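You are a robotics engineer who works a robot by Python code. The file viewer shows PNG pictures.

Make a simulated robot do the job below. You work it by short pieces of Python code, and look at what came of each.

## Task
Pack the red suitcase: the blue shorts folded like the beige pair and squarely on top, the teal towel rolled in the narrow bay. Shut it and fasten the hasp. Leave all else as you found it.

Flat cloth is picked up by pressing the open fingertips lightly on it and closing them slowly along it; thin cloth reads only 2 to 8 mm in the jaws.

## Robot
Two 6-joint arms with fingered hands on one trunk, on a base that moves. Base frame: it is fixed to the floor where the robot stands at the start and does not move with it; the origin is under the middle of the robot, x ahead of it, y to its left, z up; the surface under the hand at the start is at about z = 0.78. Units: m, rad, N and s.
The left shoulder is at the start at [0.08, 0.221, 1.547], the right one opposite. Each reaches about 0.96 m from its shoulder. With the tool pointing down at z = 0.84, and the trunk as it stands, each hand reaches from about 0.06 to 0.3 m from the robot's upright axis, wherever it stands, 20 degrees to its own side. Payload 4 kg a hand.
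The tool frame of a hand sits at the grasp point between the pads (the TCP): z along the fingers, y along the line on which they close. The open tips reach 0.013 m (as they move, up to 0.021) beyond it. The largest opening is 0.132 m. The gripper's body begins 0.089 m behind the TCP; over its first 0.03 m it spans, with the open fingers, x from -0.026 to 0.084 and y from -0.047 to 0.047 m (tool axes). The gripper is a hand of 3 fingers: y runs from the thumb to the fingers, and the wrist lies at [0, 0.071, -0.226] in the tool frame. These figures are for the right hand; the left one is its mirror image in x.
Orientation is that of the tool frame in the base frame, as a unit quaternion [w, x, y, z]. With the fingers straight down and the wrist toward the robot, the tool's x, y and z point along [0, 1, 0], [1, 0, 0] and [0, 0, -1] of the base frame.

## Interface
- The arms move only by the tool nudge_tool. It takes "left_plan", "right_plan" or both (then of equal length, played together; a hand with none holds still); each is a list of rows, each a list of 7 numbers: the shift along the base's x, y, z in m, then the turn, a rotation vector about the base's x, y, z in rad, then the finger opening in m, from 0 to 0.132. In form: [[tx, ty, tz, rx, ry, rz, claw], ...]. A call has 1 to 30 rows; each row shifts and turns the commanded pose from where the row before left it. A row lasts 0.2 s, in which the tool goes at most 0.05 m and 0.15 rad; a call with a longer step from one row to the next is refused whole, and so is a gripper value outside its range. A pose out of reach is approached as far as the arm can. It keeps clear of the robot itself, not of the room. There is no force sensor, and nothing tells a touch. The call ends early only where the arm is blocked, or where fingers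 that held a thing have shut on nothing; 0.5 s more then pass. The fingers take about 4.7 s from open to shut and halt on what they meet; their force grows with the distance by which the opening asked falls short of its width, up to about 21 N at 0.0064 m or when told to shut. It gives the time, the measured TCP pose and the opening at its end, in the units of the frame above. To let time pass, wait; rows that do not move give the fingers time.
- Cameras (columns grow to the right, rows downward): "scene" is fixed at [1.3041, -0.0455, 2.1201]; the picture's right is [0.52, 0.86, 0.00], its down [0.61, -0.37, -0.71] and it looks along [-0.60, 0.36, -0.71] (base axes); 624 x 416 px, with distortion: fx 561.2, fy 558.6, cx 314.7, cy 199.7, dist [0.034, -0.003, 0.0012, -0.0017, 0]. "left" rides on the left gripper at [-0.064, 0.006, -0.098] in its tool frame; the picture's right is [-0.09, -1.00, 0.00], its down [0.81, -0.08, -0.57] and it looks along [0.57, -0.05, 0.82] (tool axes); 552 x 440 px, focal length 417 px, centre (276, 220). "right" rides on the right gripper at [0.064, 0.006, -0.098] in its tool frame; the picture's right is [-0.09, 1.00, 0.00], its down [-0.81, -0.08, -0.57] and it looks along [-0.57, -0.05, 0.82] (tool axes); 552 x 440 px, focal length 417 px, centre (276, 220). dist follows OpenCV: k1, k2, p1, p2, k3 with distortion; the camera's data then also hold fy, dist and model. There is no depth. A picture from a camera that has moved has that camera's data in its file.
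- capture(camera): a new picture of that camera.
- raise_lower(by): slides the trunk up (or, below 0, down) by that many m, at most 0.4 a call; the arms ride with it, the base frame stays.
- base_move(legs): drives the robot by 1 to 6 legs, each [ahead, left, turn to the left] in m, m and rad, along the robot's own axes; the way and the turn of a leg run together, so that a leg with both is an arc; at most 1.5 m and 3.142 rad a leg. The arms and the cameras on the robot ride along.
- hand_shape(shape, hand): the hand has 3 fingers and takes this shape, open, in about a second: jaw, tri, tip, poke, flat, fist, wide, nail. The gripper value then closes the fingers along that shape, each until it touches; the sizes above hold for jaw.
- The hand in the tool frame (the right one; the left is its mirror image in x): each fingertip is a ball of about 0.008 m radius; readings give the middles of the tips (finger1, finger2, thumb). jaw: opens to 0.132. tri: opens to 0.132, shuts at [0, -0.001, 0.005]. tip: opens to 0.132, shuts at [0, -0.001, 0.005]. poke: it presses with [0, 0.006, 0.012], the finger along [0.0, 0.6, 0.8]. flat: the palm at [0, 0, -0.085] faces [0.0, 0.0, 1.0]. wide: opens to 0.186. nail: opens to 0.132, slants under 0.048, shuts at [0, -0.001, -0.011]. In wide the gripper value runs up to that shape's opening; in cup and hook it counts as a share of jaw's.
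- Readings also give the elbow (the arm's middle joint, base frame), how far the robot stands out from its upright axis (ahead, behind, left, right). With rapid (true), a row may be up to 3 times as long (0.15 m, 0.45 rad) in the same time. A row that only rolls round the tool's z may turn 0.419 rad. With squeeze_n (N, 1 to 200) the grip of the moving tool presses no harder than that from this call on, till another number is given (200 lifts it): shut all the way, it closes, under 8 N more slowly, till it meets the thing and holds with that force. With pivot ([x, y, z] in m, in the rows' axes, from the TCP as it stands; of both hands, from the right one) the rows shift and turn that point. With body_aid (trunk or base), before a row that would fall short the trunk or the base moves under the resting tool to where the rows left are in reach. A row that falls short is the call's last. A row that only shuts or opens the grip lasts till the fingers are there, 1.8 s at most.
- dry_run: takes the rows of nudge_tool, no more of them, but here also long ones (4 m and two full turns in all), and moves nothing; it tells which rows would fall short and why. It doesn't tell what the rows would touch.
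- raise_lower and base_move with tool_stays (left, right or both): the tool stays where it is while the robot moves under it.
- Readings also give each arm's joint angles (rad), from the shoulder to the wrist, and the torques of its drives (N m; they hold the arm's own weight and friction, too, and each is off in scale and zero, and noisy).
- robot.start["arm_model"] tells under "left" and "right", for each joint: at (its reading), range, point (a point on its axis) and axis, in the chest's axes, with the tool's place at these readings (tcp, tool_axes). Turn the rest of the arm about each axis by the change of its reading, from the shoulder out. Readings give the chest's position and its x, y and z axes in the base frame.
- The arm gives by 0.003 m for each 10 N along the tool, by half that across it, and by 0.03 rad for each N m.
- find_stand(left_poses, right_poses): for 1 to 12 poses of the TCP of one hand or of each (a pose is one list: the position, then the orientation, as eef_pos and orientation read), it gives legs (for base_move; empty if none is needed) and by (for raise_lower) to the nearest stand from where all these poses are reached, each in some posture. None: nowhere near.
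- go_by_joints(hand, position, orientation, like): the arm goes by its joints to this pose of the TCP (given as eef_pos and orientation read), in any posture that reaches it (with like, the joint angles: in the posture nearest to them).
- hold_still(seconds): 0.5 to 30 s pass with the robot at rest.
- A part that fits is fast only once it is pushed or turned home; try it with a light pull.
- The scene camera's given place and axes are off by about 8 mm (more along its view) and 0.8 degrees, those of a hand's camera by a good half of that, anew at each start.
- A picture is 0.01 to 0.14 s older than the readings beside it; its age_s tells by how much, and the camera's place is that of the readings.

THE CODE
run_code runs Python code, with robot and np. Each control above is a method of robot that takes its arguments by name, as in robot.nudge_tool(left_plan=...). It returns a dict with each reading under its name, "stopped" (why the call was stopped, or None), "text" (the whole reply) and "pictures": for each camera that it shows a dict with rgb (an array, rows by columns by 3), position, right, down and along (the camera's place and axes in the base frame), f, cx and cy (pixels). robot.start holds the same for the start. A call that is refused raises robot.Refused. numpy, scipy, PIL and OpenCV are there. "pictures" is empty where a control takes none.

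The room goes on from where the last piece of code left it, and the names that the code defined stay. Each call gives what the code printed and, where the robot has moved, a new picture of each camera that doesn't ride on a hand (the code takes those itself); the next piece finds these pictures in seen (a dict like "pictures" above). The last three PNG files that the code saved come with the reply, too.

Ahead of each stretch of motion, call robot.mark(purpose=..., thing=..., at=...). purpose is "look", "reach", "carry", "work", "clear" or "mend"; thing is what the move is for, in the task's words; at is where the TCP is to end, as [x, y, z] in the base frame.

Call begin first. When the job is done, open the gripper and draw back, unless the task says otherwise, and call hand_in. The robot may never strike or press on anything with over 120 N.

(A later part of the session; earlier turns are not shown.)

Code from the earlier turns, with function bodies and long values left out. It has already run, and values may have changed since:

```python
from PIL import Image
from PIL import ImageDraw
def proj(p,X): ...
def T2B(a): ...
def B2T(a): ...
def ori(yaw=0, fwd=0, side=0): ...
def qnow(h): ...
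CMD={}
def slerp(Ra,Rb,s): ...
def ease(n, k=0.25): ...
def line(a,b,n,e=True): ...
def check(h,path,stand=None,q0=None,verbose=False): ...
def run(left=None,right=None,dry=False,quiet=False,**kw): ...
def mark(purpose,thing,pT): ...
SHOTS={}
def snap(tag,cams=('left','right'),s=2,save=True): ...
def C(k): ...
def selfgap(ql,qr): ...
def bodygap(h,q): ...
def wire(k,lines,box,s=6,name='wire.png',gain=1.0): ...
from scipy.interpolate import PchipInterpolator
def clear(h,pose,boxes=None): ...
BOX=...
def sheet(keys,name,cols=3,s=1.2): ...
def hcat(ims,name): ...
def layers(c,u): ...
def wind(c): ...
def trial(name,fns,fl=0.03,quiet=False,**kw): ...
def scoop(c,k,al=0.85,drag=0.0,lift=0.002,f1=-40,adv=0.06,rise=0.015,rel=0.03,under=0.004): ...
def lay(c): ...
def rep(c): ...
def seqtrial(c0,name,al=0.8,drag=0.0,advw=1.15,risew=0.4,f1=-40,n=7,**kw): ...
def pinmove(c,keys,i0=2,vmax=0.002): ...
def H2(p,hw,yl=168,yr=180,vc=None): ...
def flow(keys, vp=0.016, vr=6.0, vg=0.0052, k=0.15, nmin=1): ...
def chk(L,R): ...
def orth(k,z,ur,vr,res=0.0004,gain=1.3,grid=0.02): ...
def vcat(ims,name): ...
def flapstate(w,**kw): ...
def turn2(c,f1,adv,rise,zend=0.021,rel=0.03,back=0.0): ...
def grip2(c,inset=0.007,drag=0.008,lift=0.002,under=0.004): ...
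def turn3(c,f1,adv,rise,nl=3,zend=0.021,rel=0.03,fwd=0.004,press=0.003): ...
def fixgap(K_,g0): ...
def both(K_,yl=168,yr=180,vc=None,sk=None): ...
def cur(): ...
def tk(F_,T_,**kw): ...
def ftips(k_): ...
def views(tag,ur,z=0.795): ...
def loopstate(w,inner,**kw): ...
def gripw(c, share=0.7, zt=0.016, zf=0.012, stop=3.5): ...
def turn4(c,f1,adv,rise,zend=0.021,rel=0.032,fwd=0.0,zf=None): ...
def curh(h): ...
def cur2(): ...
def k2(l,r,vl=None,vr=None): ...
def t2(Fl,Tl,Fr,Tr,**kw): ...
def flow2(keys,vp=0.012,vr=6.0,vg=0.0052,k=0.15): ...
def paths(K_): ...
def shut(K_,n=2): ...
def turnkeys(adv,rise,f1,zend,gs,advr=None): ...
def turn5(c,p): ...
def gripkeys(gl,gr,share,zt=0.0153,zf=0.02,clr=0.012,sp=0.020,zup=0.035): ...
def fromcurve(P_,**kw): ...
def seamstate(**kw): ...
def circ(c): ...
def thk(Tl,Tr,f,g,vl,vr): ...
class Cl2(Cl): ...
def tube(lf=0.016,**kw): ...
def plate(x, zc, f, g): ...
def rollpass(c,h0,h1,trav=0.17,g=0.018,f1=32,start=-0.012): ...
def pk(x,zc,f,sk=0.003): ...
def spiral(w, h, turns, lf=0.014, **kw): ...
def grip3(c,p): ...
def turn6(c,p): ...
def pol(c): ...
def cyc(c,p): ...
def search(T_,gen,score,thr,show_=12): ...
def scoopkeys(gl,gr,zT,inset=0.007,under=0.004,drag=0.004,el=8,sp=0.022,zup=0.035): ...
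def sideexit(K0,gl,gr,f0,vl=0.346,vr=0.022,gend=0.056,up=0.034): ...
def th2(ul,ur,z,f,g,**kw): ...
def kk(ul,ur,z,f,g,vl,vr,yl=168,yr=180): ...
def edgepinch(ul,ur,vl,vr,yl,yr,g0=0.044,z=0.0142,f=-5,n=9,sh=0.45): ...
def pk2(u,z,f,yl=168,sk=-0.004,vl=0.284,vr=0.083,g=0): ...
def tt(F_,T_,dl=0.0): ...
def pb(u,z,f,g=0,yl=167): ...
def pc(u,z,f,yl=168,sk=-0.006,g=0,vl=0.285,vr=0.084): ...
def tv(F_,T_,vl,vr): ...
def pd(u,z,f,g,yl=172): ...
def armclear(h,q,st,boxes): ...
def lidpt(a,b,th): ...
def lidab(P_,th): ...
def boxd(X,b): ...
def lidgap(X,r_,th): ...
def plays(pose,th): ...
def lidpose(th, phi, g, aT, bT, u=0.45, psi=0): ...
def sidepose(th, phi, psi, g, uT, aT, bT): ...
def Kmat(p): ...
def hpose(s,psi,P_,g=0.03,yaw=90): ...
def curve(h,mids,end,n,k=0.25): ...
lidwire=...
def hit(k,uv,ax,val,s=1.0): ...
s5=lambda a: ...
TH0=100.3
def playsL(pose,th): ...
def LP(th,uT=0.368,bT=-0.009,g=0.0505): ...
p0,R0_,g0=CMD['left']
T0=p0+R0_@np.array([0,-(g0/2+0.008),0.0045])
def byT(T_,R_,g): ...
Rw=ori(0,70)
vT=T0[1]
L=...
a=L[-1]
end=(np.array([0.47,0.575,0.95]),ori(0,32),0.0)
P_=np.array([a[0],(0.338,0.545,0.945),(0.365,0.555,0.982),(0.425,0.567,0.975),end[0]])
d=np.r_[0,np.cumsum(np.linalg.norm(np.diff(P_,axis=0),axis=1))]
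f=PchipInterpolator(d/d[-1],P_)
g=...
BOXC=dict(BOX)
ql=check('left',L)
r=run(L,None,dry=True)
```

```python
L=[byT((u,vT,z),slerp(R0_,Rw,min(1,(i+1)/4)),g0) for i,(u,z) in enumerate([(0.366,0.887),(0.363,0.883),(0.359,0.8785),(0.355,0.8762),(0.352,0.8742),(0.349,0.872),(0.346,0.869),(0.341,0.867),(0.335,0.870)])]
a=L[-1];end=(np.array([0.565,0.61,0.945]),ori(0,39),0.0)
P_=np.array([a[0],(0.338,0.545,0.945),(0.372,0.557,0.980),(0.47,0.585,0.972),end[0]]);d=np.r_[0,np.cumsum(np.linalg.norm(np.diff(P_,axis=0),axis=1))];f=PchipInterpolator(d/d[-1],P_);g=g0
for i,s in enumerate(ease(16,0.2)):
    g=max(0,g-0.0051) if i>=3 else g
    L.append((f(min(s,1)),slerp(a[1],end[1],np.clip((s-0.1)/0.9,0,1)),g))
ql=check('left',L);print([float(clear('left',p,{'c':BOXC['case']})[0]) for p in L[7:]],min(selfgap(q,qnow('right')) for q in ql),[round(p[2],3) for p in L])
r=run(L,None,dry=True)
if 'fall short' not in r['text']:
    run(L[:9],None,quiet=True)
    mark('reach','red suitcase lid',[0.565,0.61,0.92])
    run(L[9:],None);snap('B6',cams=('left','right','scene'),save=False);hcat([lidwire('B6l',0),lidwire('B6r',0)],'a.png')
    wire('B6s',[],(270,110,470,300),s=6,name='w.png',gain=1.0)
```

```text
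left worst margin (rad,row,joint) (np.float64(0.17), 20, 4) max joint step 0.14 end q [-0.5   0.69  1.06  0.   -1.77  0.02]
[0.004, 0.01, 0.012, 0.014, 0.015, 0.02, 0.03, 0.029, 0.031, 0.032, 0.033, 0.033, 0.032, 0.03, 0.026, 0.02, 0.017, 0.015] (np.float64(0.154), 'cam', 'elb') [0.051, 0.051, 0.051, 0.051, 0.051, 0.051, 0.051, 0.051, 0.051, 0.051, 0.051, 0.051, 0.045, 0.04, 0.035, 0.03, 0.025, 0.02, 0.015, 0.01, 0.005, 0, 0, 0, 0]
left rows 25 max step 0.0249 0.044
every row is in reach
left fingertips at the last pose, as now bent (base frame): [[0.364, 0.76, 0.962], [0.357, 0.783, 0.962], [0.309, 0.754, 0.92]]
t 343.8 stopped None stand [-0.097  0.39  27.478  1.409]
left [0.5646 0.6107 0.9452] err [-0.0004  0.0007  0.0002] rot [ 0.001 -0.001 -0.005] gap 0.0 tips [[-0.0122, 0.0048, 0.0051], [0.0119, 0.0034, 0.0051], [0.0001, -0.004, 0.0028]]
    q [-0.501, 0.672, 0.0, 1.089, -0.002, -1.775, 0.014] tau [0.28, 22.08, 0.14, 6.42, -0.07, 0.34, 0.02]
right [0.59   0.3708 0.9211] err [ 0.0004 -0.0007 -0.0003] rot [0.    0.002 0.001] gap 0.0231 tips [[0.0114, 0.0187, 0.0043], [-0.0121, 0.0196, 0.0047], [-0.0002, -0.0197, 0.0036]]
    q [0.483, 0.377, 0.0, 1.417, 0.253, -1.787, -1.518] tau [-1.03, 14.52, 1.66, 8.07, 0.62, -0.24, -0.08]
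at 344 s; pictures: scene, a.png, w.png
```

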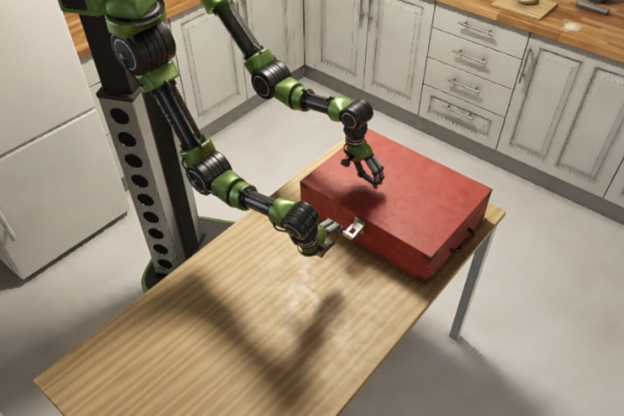

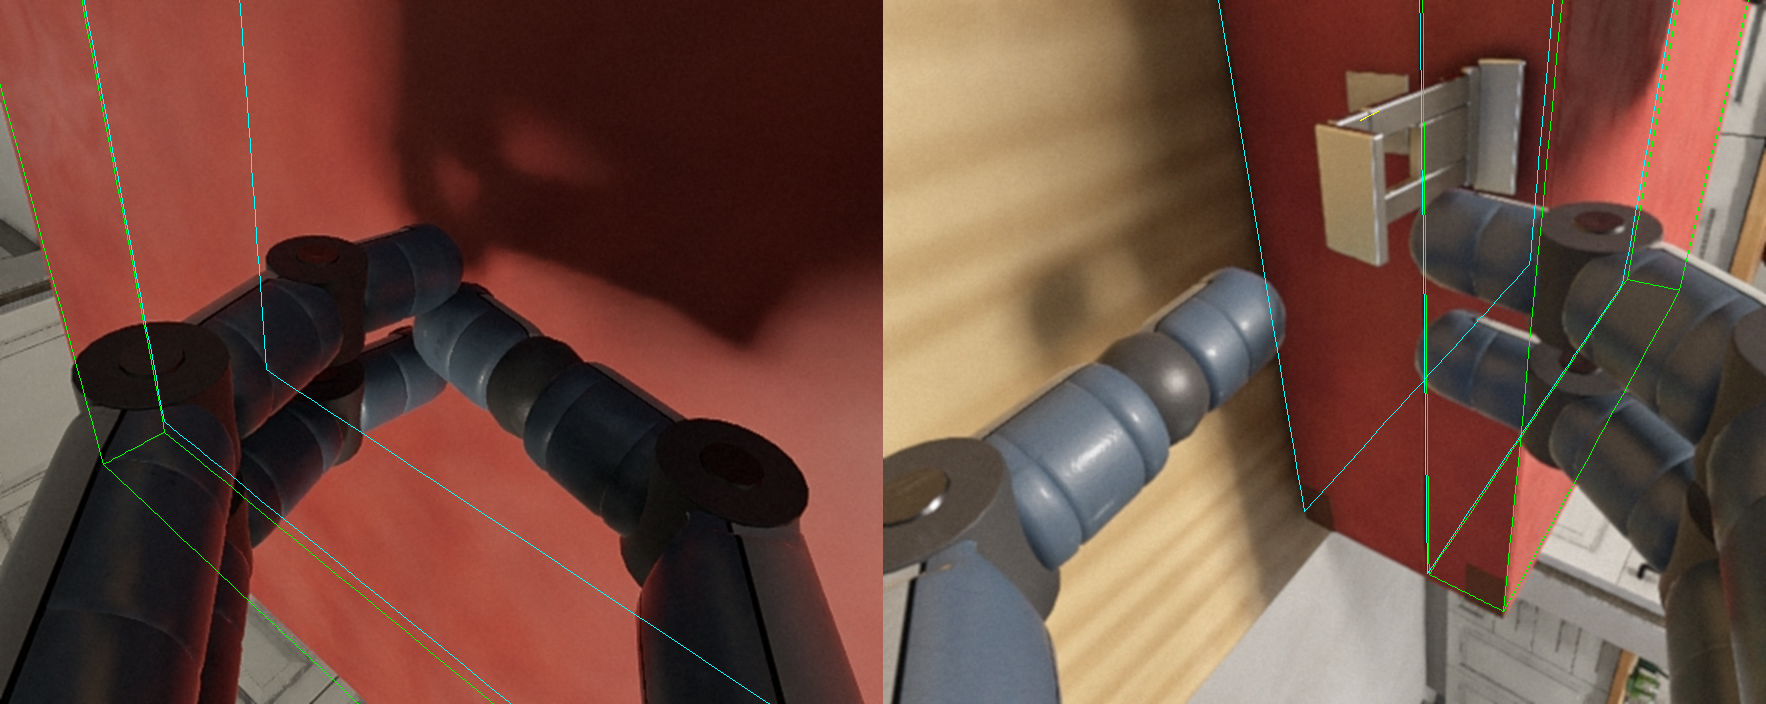

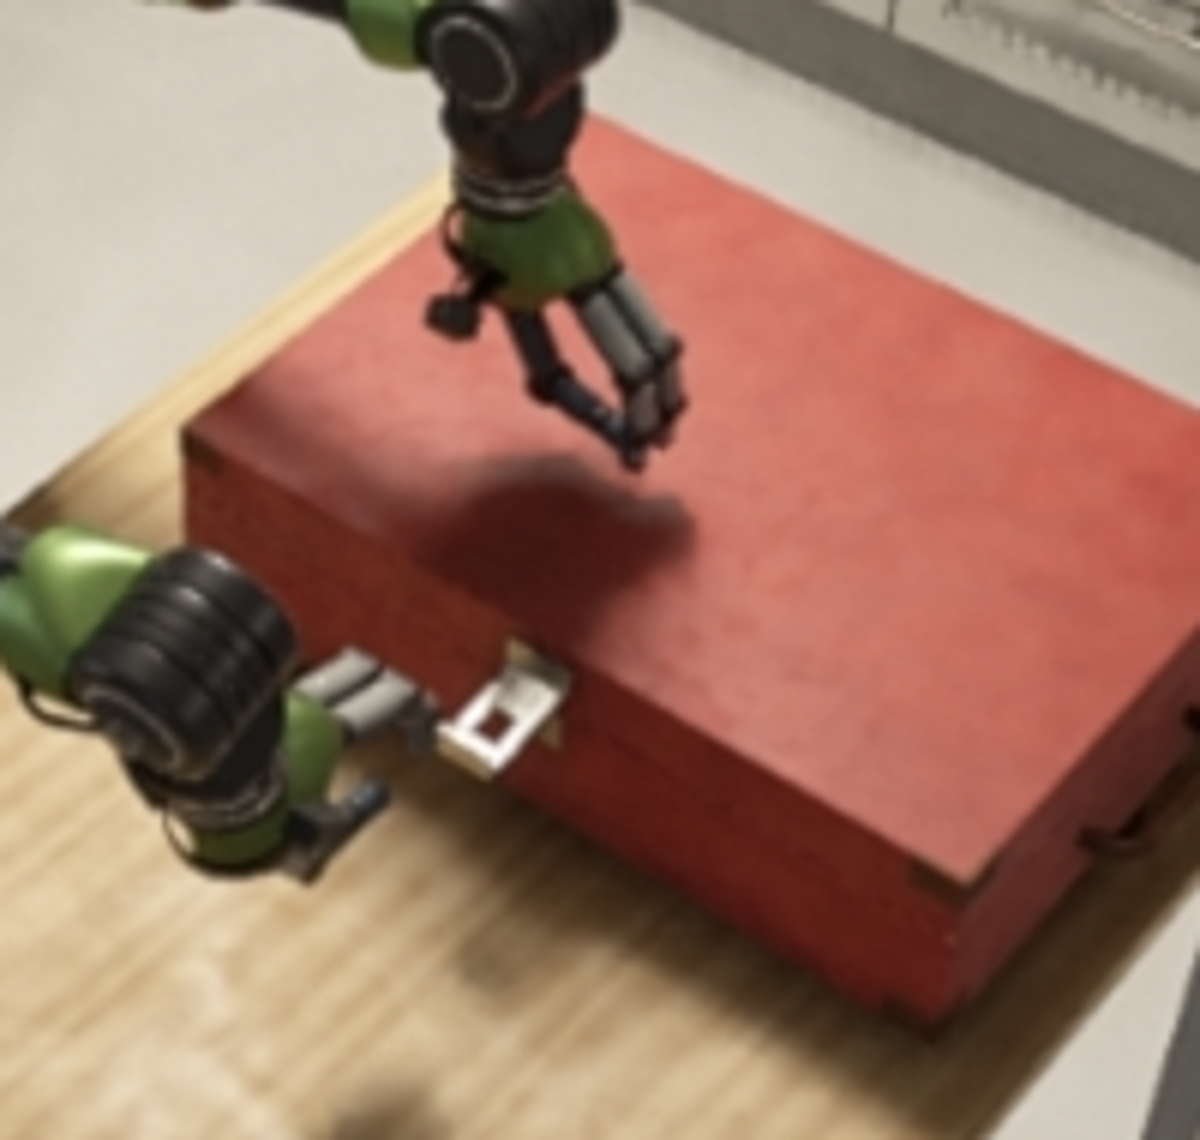

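```python
ims=[robot.capture(camera='right')['pictures']['right']['rgb'].astype(float) for i in range(8)]
SHOTS['B6r']['rgb']=np.mean(ims,0).astype(np.uint8)
im=Image.fromarray(C('B6r')['rgb']).crop((255,20,425,180)).resize((1360,1280),Image.BICUBIC);im.save('a.png')
ims=[robot.capture(camera='scene')['pictures']['scene']['rgb'].astype(float) for i in range(8)]
SHOTS['B6s']['rgb']=np.mean(ims,0).astype(np.uint8)
Image.fromarray(C('B6s')['rgb']).crop((330,205,380,250)).resize((1000,900),Image.BICUBIC).save('b.png')
print(B2T(C('B6r')['position']))
```

```text
[0.5295 0.2936 0.9782]
at 344 s; pictures: a.png, b.png
```

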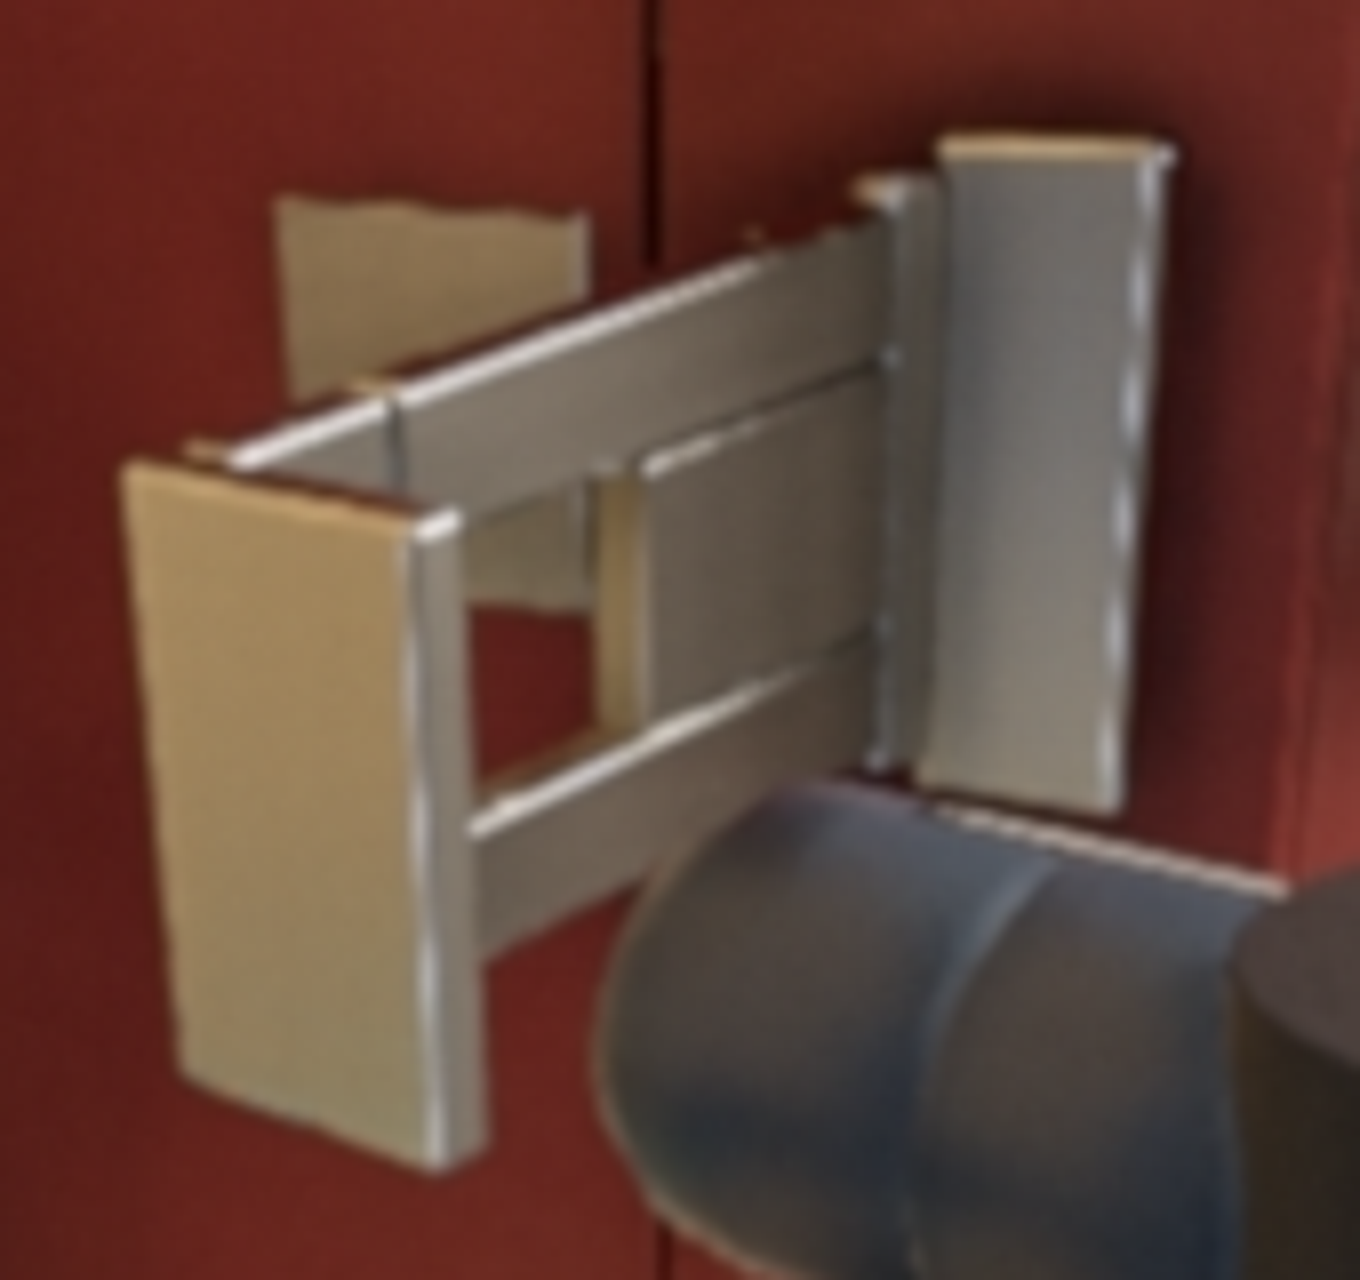

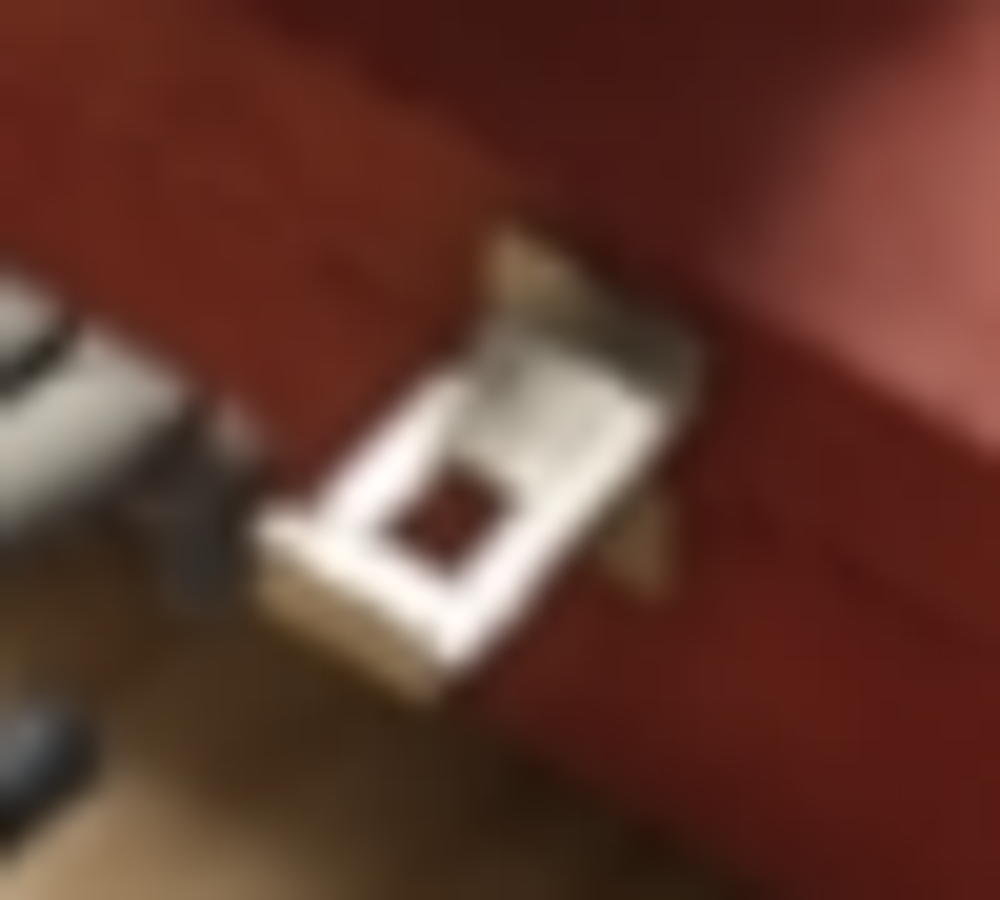

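```python
z8=lambda a:((np.array(a,float)+.5)/8-.5+np.array([255,20]))
z8b=lambda a:((np.array(a,float)+.5)/8-.5+np.array([250,20]))
VF=0.4945
for nm,uv in [('plate lo near',(305,212)),('plate hi near',(625,230)),('plate hi far',(628,628)),('plate lo far',(333,587)),('stud foot',(470,420))]: print(nm,np.round(hit('B2r',z8b(uv),1,VF),4))
print('seam',np.round(hit('B6r',z8((655,100)),1,VF),4),'top edge',np.round(hit('B6r',z8((1315,600)),1,VF),4))
UC=(hit('B2r',z8b((625,230)),1,VF)[0]+hit('B2r',z8b((628,628)),1,VF)[0])/2;print('UC',UC)
def sym(a,b):
    best=None
    for w in np.arange(0.004,0.05,0.0002):
        A=hit('B6r',z8(a),0,UC-w/2);B=hit('B6r',z8(b),0,UC+w/2);e=np.linalg.norm(A[1:]-B[1:])
        if best is None or e<best[0]: best=(round(e,4),round(w,4),np.round((A[1:]+B[1:])/2,4))
    return best
for nm,a,b in [('lip low',(125,468),(182,1072)),('lip top out',(415,525),(432,1172)),('lip top in',(462,515),(487,1145)),('mount top',(1160,150),(1115,812)),('mount low',(945,150),(918,782)),('barrel',(895,190),(875,765)),('window near hinge',(645,468),(640,735))]: print(nm,sym(a,b))
for nm,uv in [('rail at bar',(392,403)),('rail end',(232,463)),('rail root',(885,225))]: print(nm,np.round(hit('B6r',z8(uv),0,UC-0.014),4))
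print('stud tip',np.round(hit('B2r',z8b((390,455)),0,UC),4))
```

```text
plate lo near [0.5831 0.4945 0.8355]
plate hi near [0.5829 0.4945 0.8611]
plate hi far [0.6096 0.4945 0.8606]
plate lo far [0.6095 0.4945 0.8355]
stud foot [0.5963 0.4945 0.8483]
seam [0.5756 0.4945 0.8658] top edge [0.6025 0.4945 0.9111]
UC 0.5962547604066469
lip low (np.float64(0.0003), np.float64(0.034), array([0.4296, 0.871 ]))
lip top out (np.float64(0.001), np.float64(0.0344), array([0.426 , 0.8905]))
lip top in (np.float64(0.0003), np.float64(0.0336), array([0.4291, 0.8915]))
mount top (np.float64(0.0001), np.float64(0.04), array([0.4907, 0.9008]))
mount low (np.float64(0.0004), np.float64(0.0392), array([0.4899, 0.8877]))
barrel (np.float64(0.0004), np.float64(0.0358), array([0.4874, 0.8858]))
window near hinge (np.float64(0.0006), np.float64(0.0158), array([0.4639, 0.8817]))
rail at bar [0.5823 0.4526 0.8724]
rail end [0.5823 0.4405 0.87  ]
rail root [0.5823 0.4945 0.8819]
stud tip [0.5963 0.4858 0.8473]
at 344 s; pictures: none, as the robot has not moved
```

```python
HH=np.array([0.489,0.884]);UC=0.5962
def hball(al,r=0.047,off=0.0095): a=np.radians(al);return HH+r*np.array([-np.sin(a),-np.cos(a)])+off*np.array([-np.cos(a),np.sin(a)])
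def HP(al,s,g=0.0135,**kw): return hpose(s,0,(UC,*hball(al,**kw)),g)
a=CMD['right'];F0=a[0]+a[1]@np.array([0,a[2]/2+0.008,0.0045]);print(F0,a[2])
KF=np.array([[*F0,54,a[2]],[UC-0.001,0.418,0.927,44,0.0165],[UC,0.4405,0.905,38,0.0135],[UC,*hball(79,off=0.013),37,0.0135]])
d=np.r_[0,np.cumsum(np.linalg.norm(np.diff(KF[:,:3],axis=0),axis=1))];f=PchipInterpolator(d/d[-1],KF);R=[];g=a[2]
for s in ease(10,0.3):
    k_=f(min(s,1))
    if abs(k_[4]-g)>=0.003: g=k_[4]
    R.append(hpose(k_[3],0,k_[:3],g))
L=line(CMD['left'],(np.array([0.565,0.61,0.9235]),ori(0,39),0.0),10)
ql=check('left',L);qr=check('right',R);print(min(selfgap(x,y) for x,y in zip(ql,qr)),[round(p[2],4) for p in R],[float(clear('right',p,{'c':BOXC['case']})[0]) for p in R])
AR=[HP(al,37+(64-37)*(79-al)/79) for al in np.linspace(79,0,12)];check('right',AR,q0=qr[-1]);print([clear('right',p,{'c':BOXC['case'],'t':BOX['table']}) for p in AR[-4:]])
r=run(L,R,dry=True)
if 'fall short' not in r['text']:
    mark('reach','hasp',R[-1][0])
    run(L,R);snap('B7',cams=('left','right','scene'),save=False);sheet(['B7l','B7r'],'a.png',cols=2,s=1.5)
    wire('B7s',[],(290,140,420,270),s=8,name='w.png',gain=1.0)
```

```text
[0.5896 0.3864 0.9343] 0.022349821430718966
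left worst margin (rad,row,joint) (np.float64(0.24), 0, 4) max joint step 0.02 end q [-0.5   0.68  1.01  0.   -1.71  0.02]
right worst margin (rad,row,joint) (np.float64(0.19), 5, 4) max joint step 0.06 end q [ 0.26  0.44  1.31 -0.05 -1.76 -1.36]
(np.float64(0.131), 'cam', 'hand') [np.float64(0.0223), np.float64(0.0223), np.float64(0.0184), np.float64(0.0184), np.float64(0.0184), np.float64(0.0142), np.float64(0.0142), np.float64(0.0142), np.float64(0.0142), np.float64(0.0142)] [0.1, 0.093, 0.082, 0.073, 0.063, 0.052, 0.044, 0.04, 0.039, 0.038]
right worst margin (rad,row,joint) (np.float64(0.26), 0, 4) max joint step 0.05 end q [ 0.35  0.45  0.94  0.42 -1.36 -1.52]
[(np.float64(0.021), 't'), (np.float64(0.016), 't'), (np.float64(0.012), 't'), (np.float64(0.007), 'c')]
left rows 10 max step 0.0026 0.0
right rows 10 max step 0.0119 0.055
every row is in reach
left fingertips at the last pose, as now bent (base frame): [[0.343, 0.753, 0.923], [0.335, 0.775, 0.922], [0.332, 0.761, 0.919]]
right fingertips at the last pose, as now bent (base frame): [[0.405, 0.611, 0.89], [0.428, 0.619, 0.89], [0.427, 0.585, 0.867]]
t 347.1 stopped None stand [-0.097  0.391 27.478  1.409]
left [0.5645 0.6105 0.9237] err [-0.0005  0.0005  0.0002] rot [ 0.001 -0.001 -0.008] gap 0.0 tips [[-0.0122, 0.0048, 0.0051], [0.0122, 0.0051, 0.005], [0.0002, -0.0036, 0.0022]]
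    q [-0.501, 0.668, 0.0, 1.033, -0.002, -1.714, 0.014] tau [-0.39, 20.7, 0.09, 6.87, 0.05, 0.15, -0.06]
right [0.5954 0.4254 0.8822] err [-0.0008 -0.0002 -0.0001] rot [0.005 0.    0.004] gap 0.0149 tips [[0.0123, 0.0155, 0.005], [-0.0117, 0.0145, 0.0052], [-0.0001, -0.016, 0.0033]]
    q [0.265, 0.426, 0.0, 1.323, -0.047, -1.754, -1.368] tau [-1.44, 15.14, 1.75, 7.61, 0.35, -0.31, -0.1]
at 347 s; pictures: scene, a.png, w.png
```

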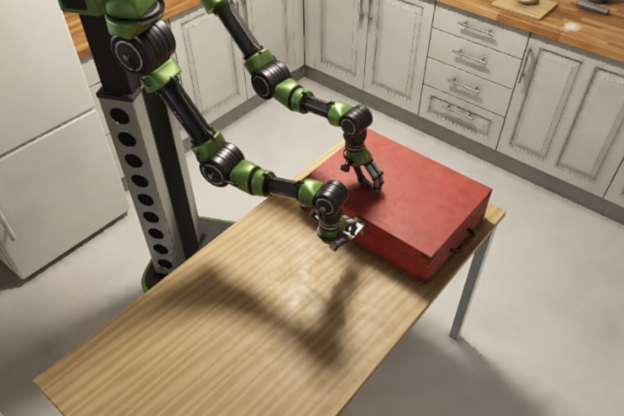

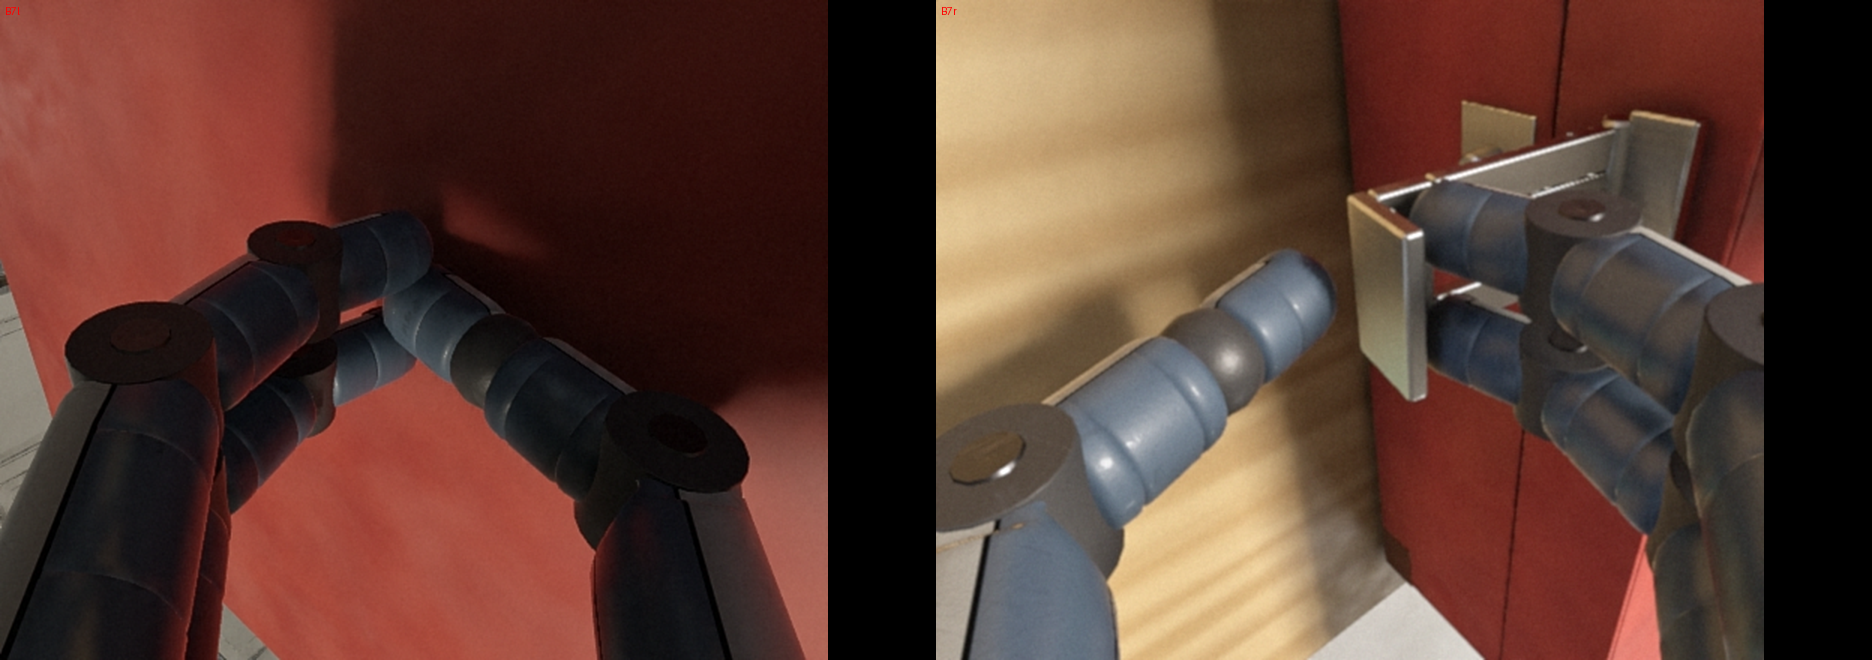

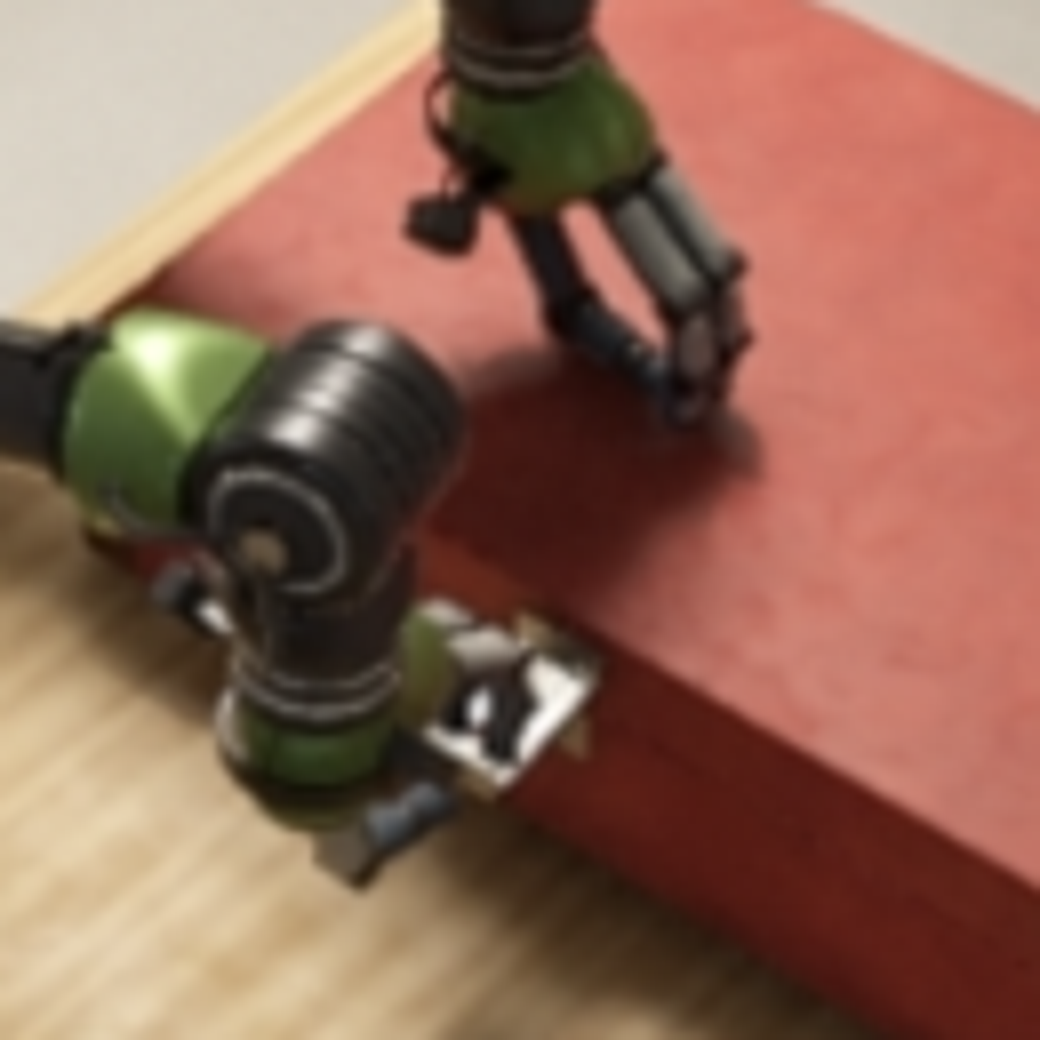

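```python
gR=CMD['right'][2]
def sA(al): return 37+(64-37)*(79-al)/79
R=[HP(al,sA(min(al,79)),gR) for al in 82+(9-82)*ease(14,0.25)]
L=line(CMD['left'],(np.array([0.565,0.61,0.9185]),ori(0,39),0.0),14)
check('right',R);r=run(L,R,dry=True)
if 'fall short' not in r['text']:
    mark('work','hasp',HP(0,64,gR)[0])
    run(L,R);snap('B8',cams=('left','right','scene'),save=False)
    def haspwire(k,al,s=2.4):
        p=C(k);im=Image.fromarray(p['rgb']);im=im.resize((int(im.width*s),int(im.height*s)),Image.LANCZOS);d=ImageDraw.Draw(im)
        P_=[[UC-0.017,*hball(al,r=r_,off=o)] for r_,o in [(0,0.0015),(0.058,0.0015),(0.058,0.0185),(0.061,0.0185),(0.061,-0.0015),(0,-0.0015)]]
        d.line([tuple((x+0.5)*s) for x in proj(p,T2B(np.array(P_)))],fill=(0,255,0))
        for z in (0.8658,0.911,0.78): d.line([tuple((x+0.5)*s) for x in proj(p,T2B(np.array([[0.56,VF,z],[0.841,VF,z]])))],fill=(0,255,255))
        return im
    haspwire('B8r',9).save('a.png');wire('B8s',[],(290,140,420,270),s=8,name='w.png',gain=1.0)
```

```text
right worst margin (rad,row,joint) (np.float64(0.26), 0, 4) max joint step 0.04 end q [ 0.35  0.44  0.99  0.37 -1.4  -1.5 ]
left rows 14 max step 0.0004 0.0
right rows 14 max step 0.0059 0.038
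every row is in reach
left fingertips at the last pose, as now bent (base frame): [[0.343, 0.753, 0.918], [0.335, 0.775, 0.918], [0.332, 0.762, 0.914]]
right fingertips at the last pose, as now bent (base frame): [[0.396, 0.639, 0.839], [0.419, 0.646, 0.838], [0.412, 0.628, 0.812]]
t 352.9 stopped None stand [-0.098  0.39  27.478  1.409]
left [0.565  0.6101 0.9203] err [-0.      0.0001  0.0018] rot [ 0.001 -0.001 -0.008] gap 0.0 tips [[-0.0122, 0.0048, 0.0051], [0.0122, 0.0051, 0.005], [0.0002, -0.0004, 0.0014]]
    q [-0.501, 0.67, 0.0, 1.019, -0.002, -1.702, 0.014] tau [0.12, 19.05, 0.94, 4.78, -0.15, -0.02, -0.02]
right [0.5957 0.4607 0.8278] err [-0.0005 -0.0003 -0.0002] rot [0.003 0.003 0.   ] gap 0.0149 tips [[0.0117, 0.0137, 0.0057], [-0.0117, 0.0145, 0.0052], [-0.0001, -0.016, 0.0033]]
    q [0.354, 0.436, 0.0, 0.995, 0.37, -1.396, -1.506] tau [-1.94, 15.61, 1.87, 7.74, 0.9, -0.14, -0.08]
at 353 s; pictures: scene, a.png, w.png
```

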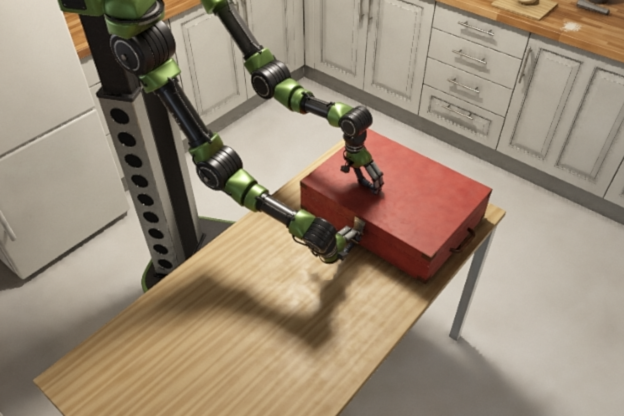

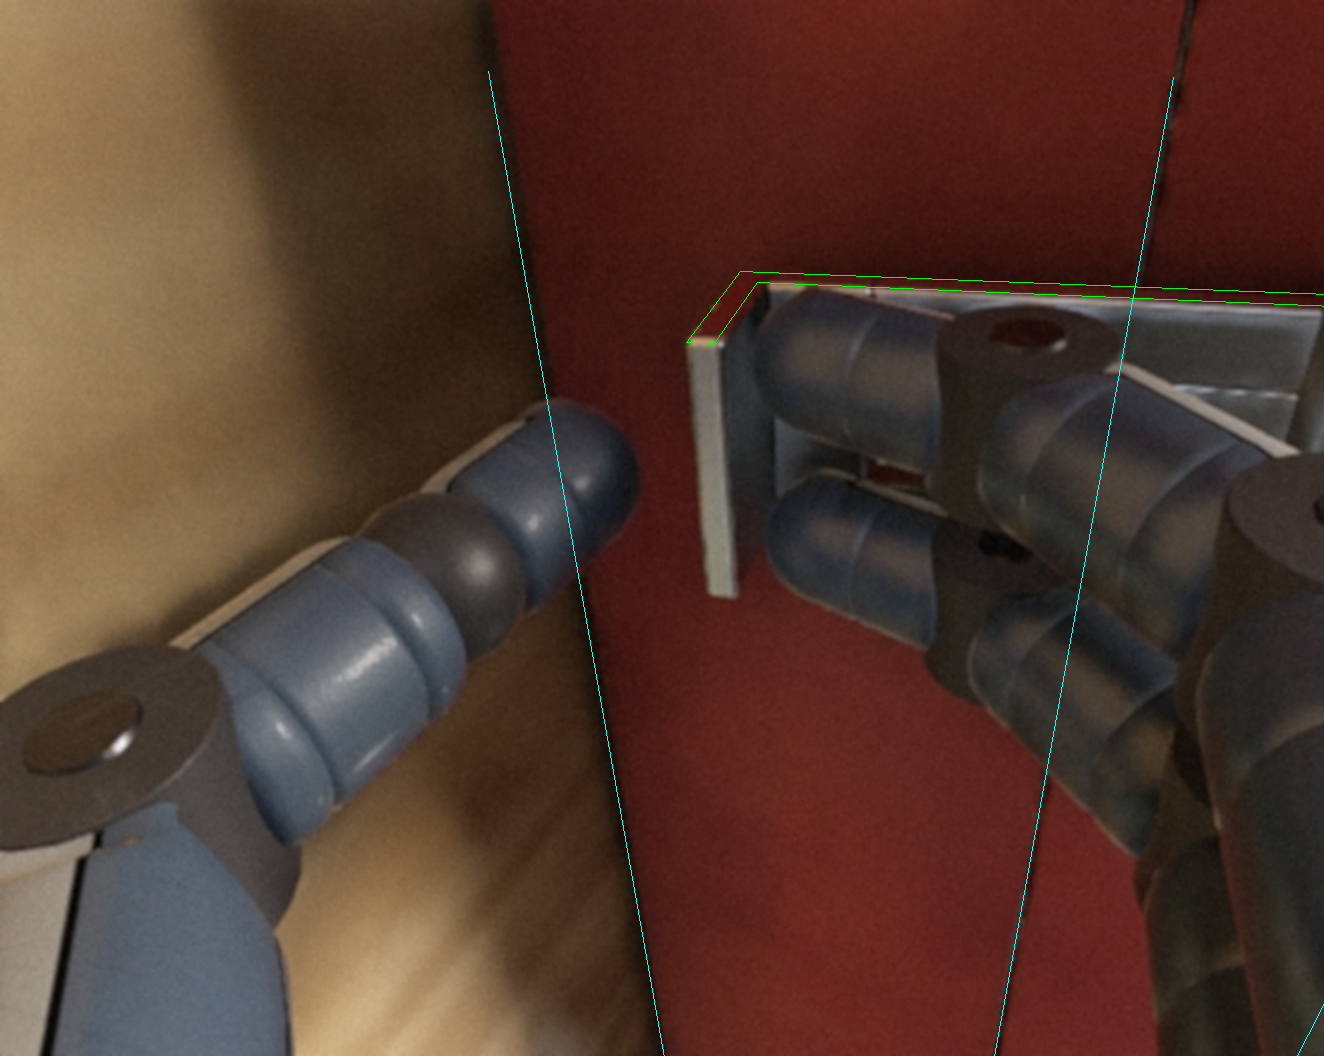

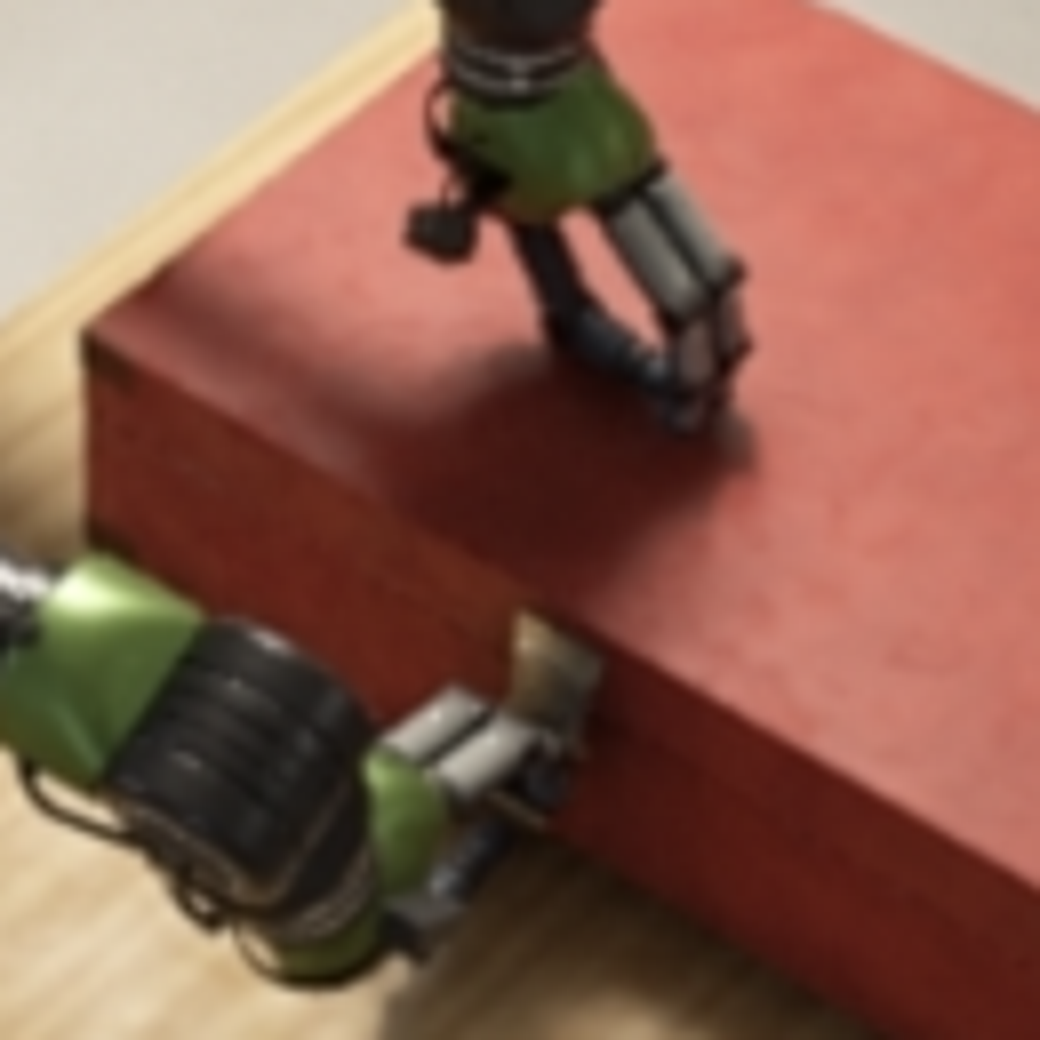

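```python
R=[HP(al,sA(max(al,0))+1,gR) for al in (7.5,5.5,3.5,1.5,-0.5,-2)]
L=line(CMD['left'],(np.array([0.565,0.61,0.9145]),ori(0,39),0.0),3)+[(np.array([0.565,0.61,0.9145]),ori(0,39),0.0)]*3
check('right',R);print(clear('right',R[-1],{'t':BOX['table']}));r=run(L,R,dry=True)
if 'fall short' not in r['text']:
    run(L,R);snap('B9',cams=('left','right','scene'),save=False)
    haspwire('B9r',0).save('a.png');wire('B9s',[],(290,140,420,270),s=8,name='w.png',gain=1.0)
```

```text
right worst margin (rad,row,joint) (np.float64(0.63), 0, 4) max joint step 0.03 end q [ 0.35  0.46  0.92  0.44 -1.34 -1.54]
(np.float64(0.007), 't')
left rows 6 max step 0.0015 0.0
right rows 6 max step 0.0018 0.026
every row is in reach
left fingertips at the last pose, as now bent (base frame): [[0.343, 0.753, 0.914], [0.335, 0.775, 0.914], [0.333, 0.762, 0.913]]
right fingertips at the last pose, as now bent (base frame): [[0.393, 0.647, 0.835], [0.415, 0.655, 0.836], [0.409, 0.638, 0.809]]
t 354.6 stopped None stand [-0.099  0.39  27.461  1.409]
left [0.564  0.6101 0.919 ] err [-0.001   0.0001  0.0045] rot [ 0.002 -0.005 -0.006] gap 0.0 tips [[-0.0122, 0.0048, 0.0051], [0.0122, 0.0051, 0.005], [0.001, 0.0012, 0.0013]]
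    q [-0.501, 0.668, 0.0, 1.014, -0.002, -1.695, 0.014] tau [-0.58, 16.66, 0.71, 3.76, 0.05, 0.21, -0.09]
right [0.5952 0.4687 0.8251] err [-0.001  -0.0019  0.0002] rot [0.003 0.002 0.002] gap 0.0145 tips [[0.0123, 0.0146, 0.0049], [-0.0116, 0.014, 0.005], [-0.0001, -0.016, 0.0033]]
    q [0.36, 0.452, 0.0, 0.925, 0.449, -1.344, -1.548] tau [-2.97, 15.8, 1.68, 7.68, 1.16, -0.02, -0.04]
at 355 s; pictures: scene, a.png, w.png
```

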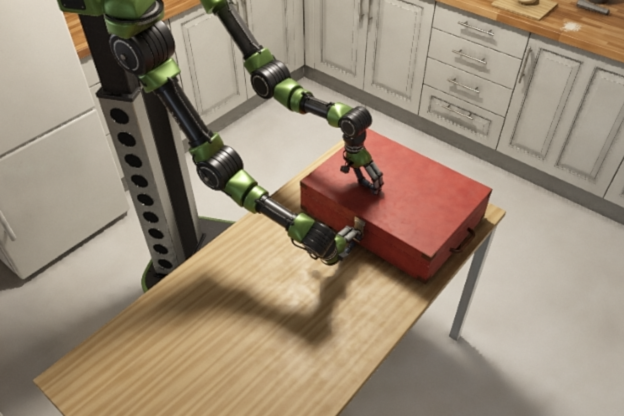

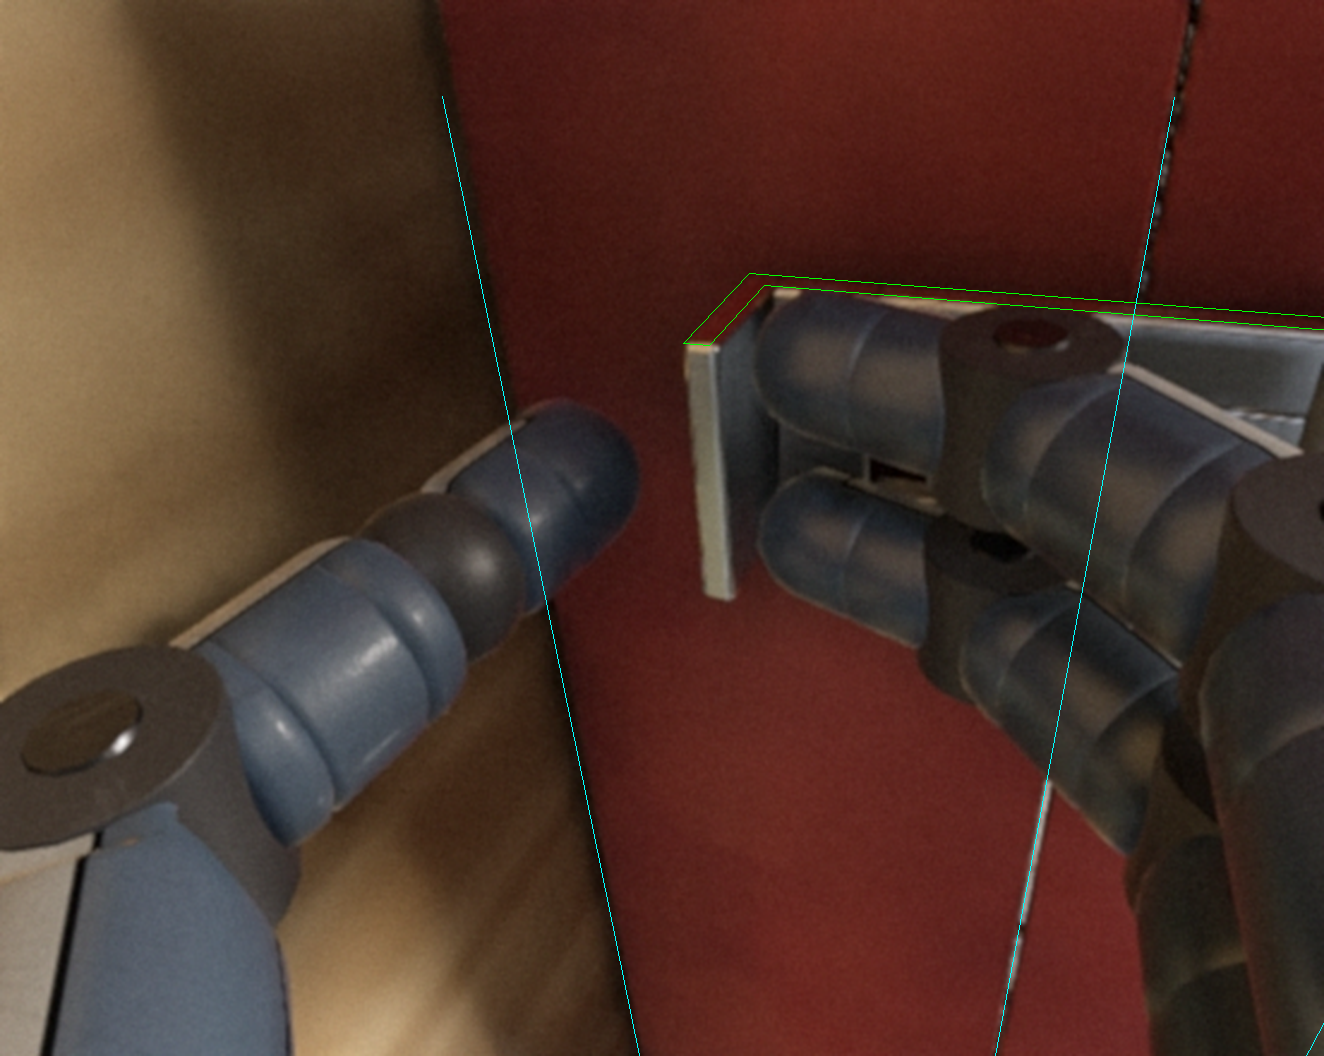

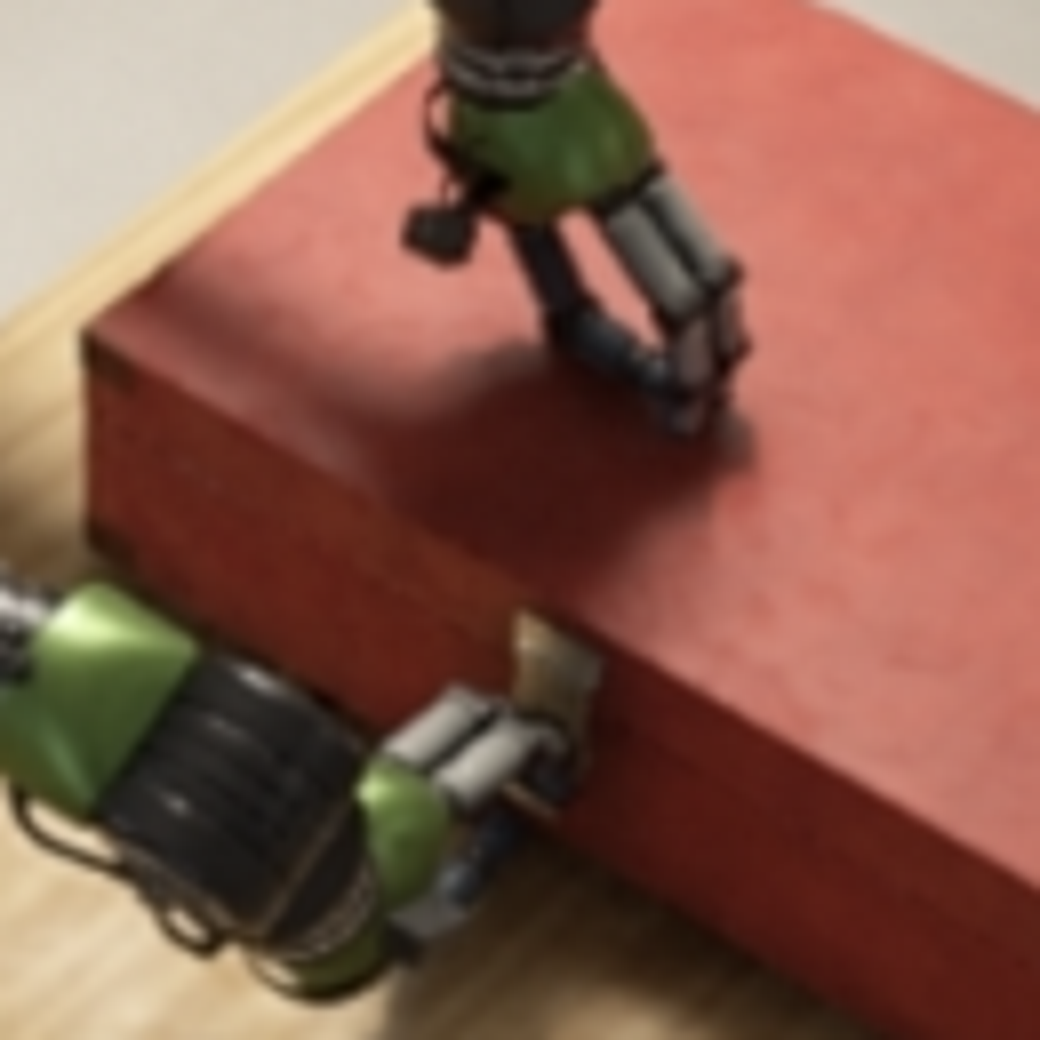

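```python
a=CMD['right'];R=[(a[0]+[0,0.00125*(i+1),0],a[1],a[2]) for i in range(4)]
b=CMD['left'];L=[(b[0]+[0,0,-0.0006*(i+1)],b[1],b[2]) for i in range(4)]
run(L,R);snap('C0',cams=('left','right','scene'),save=False)
hcat([haspwire('B9r',0,3).crop((750,250,1656,850)),haspwire('C0r',0,3).crop((750,250,1656,850))],'a.png')
```

```text
t 356.0 stopped None stand [-0.1    0.388 27.453  1.409]
left [0.5642 0.6101 0.9189] err [-0.0008  0.0001  0.0068] rot [ 0.002 -0.007 -0.004] gap 0.0 tips [[-0.0122, 0.0048, 0.0051], [0.0122, 0.0051, 0.005], [0.001, 0.0012, 0.0013]]
    q [-0.497, 0.672, 0.0, 1.005, 0.0, -1.688, 0.016] tau [-1.63, 14.59, 0.32, 2.15, 0.52, 0.01, -0.23]
right [0.5952 0.47   0.8261] err [-0.001  -0.0057  0.0012] rot [ 0.007  0.    -0.001] gap 0.0142 tips [[0.0114, 0.013, 0.0059], [-0.0124, 0.0137, 0.0039], [-0.0001, -0.016, 0.0033]]
    q [0.356, 0.456, 0.0, 0.918, 0.45, -1.34, -1.545] tau [-7.15, 16.27, 1.6, 7.54, 2.05, 0.24, 0.06]
at 356 s; pictures: scene, a.png
```

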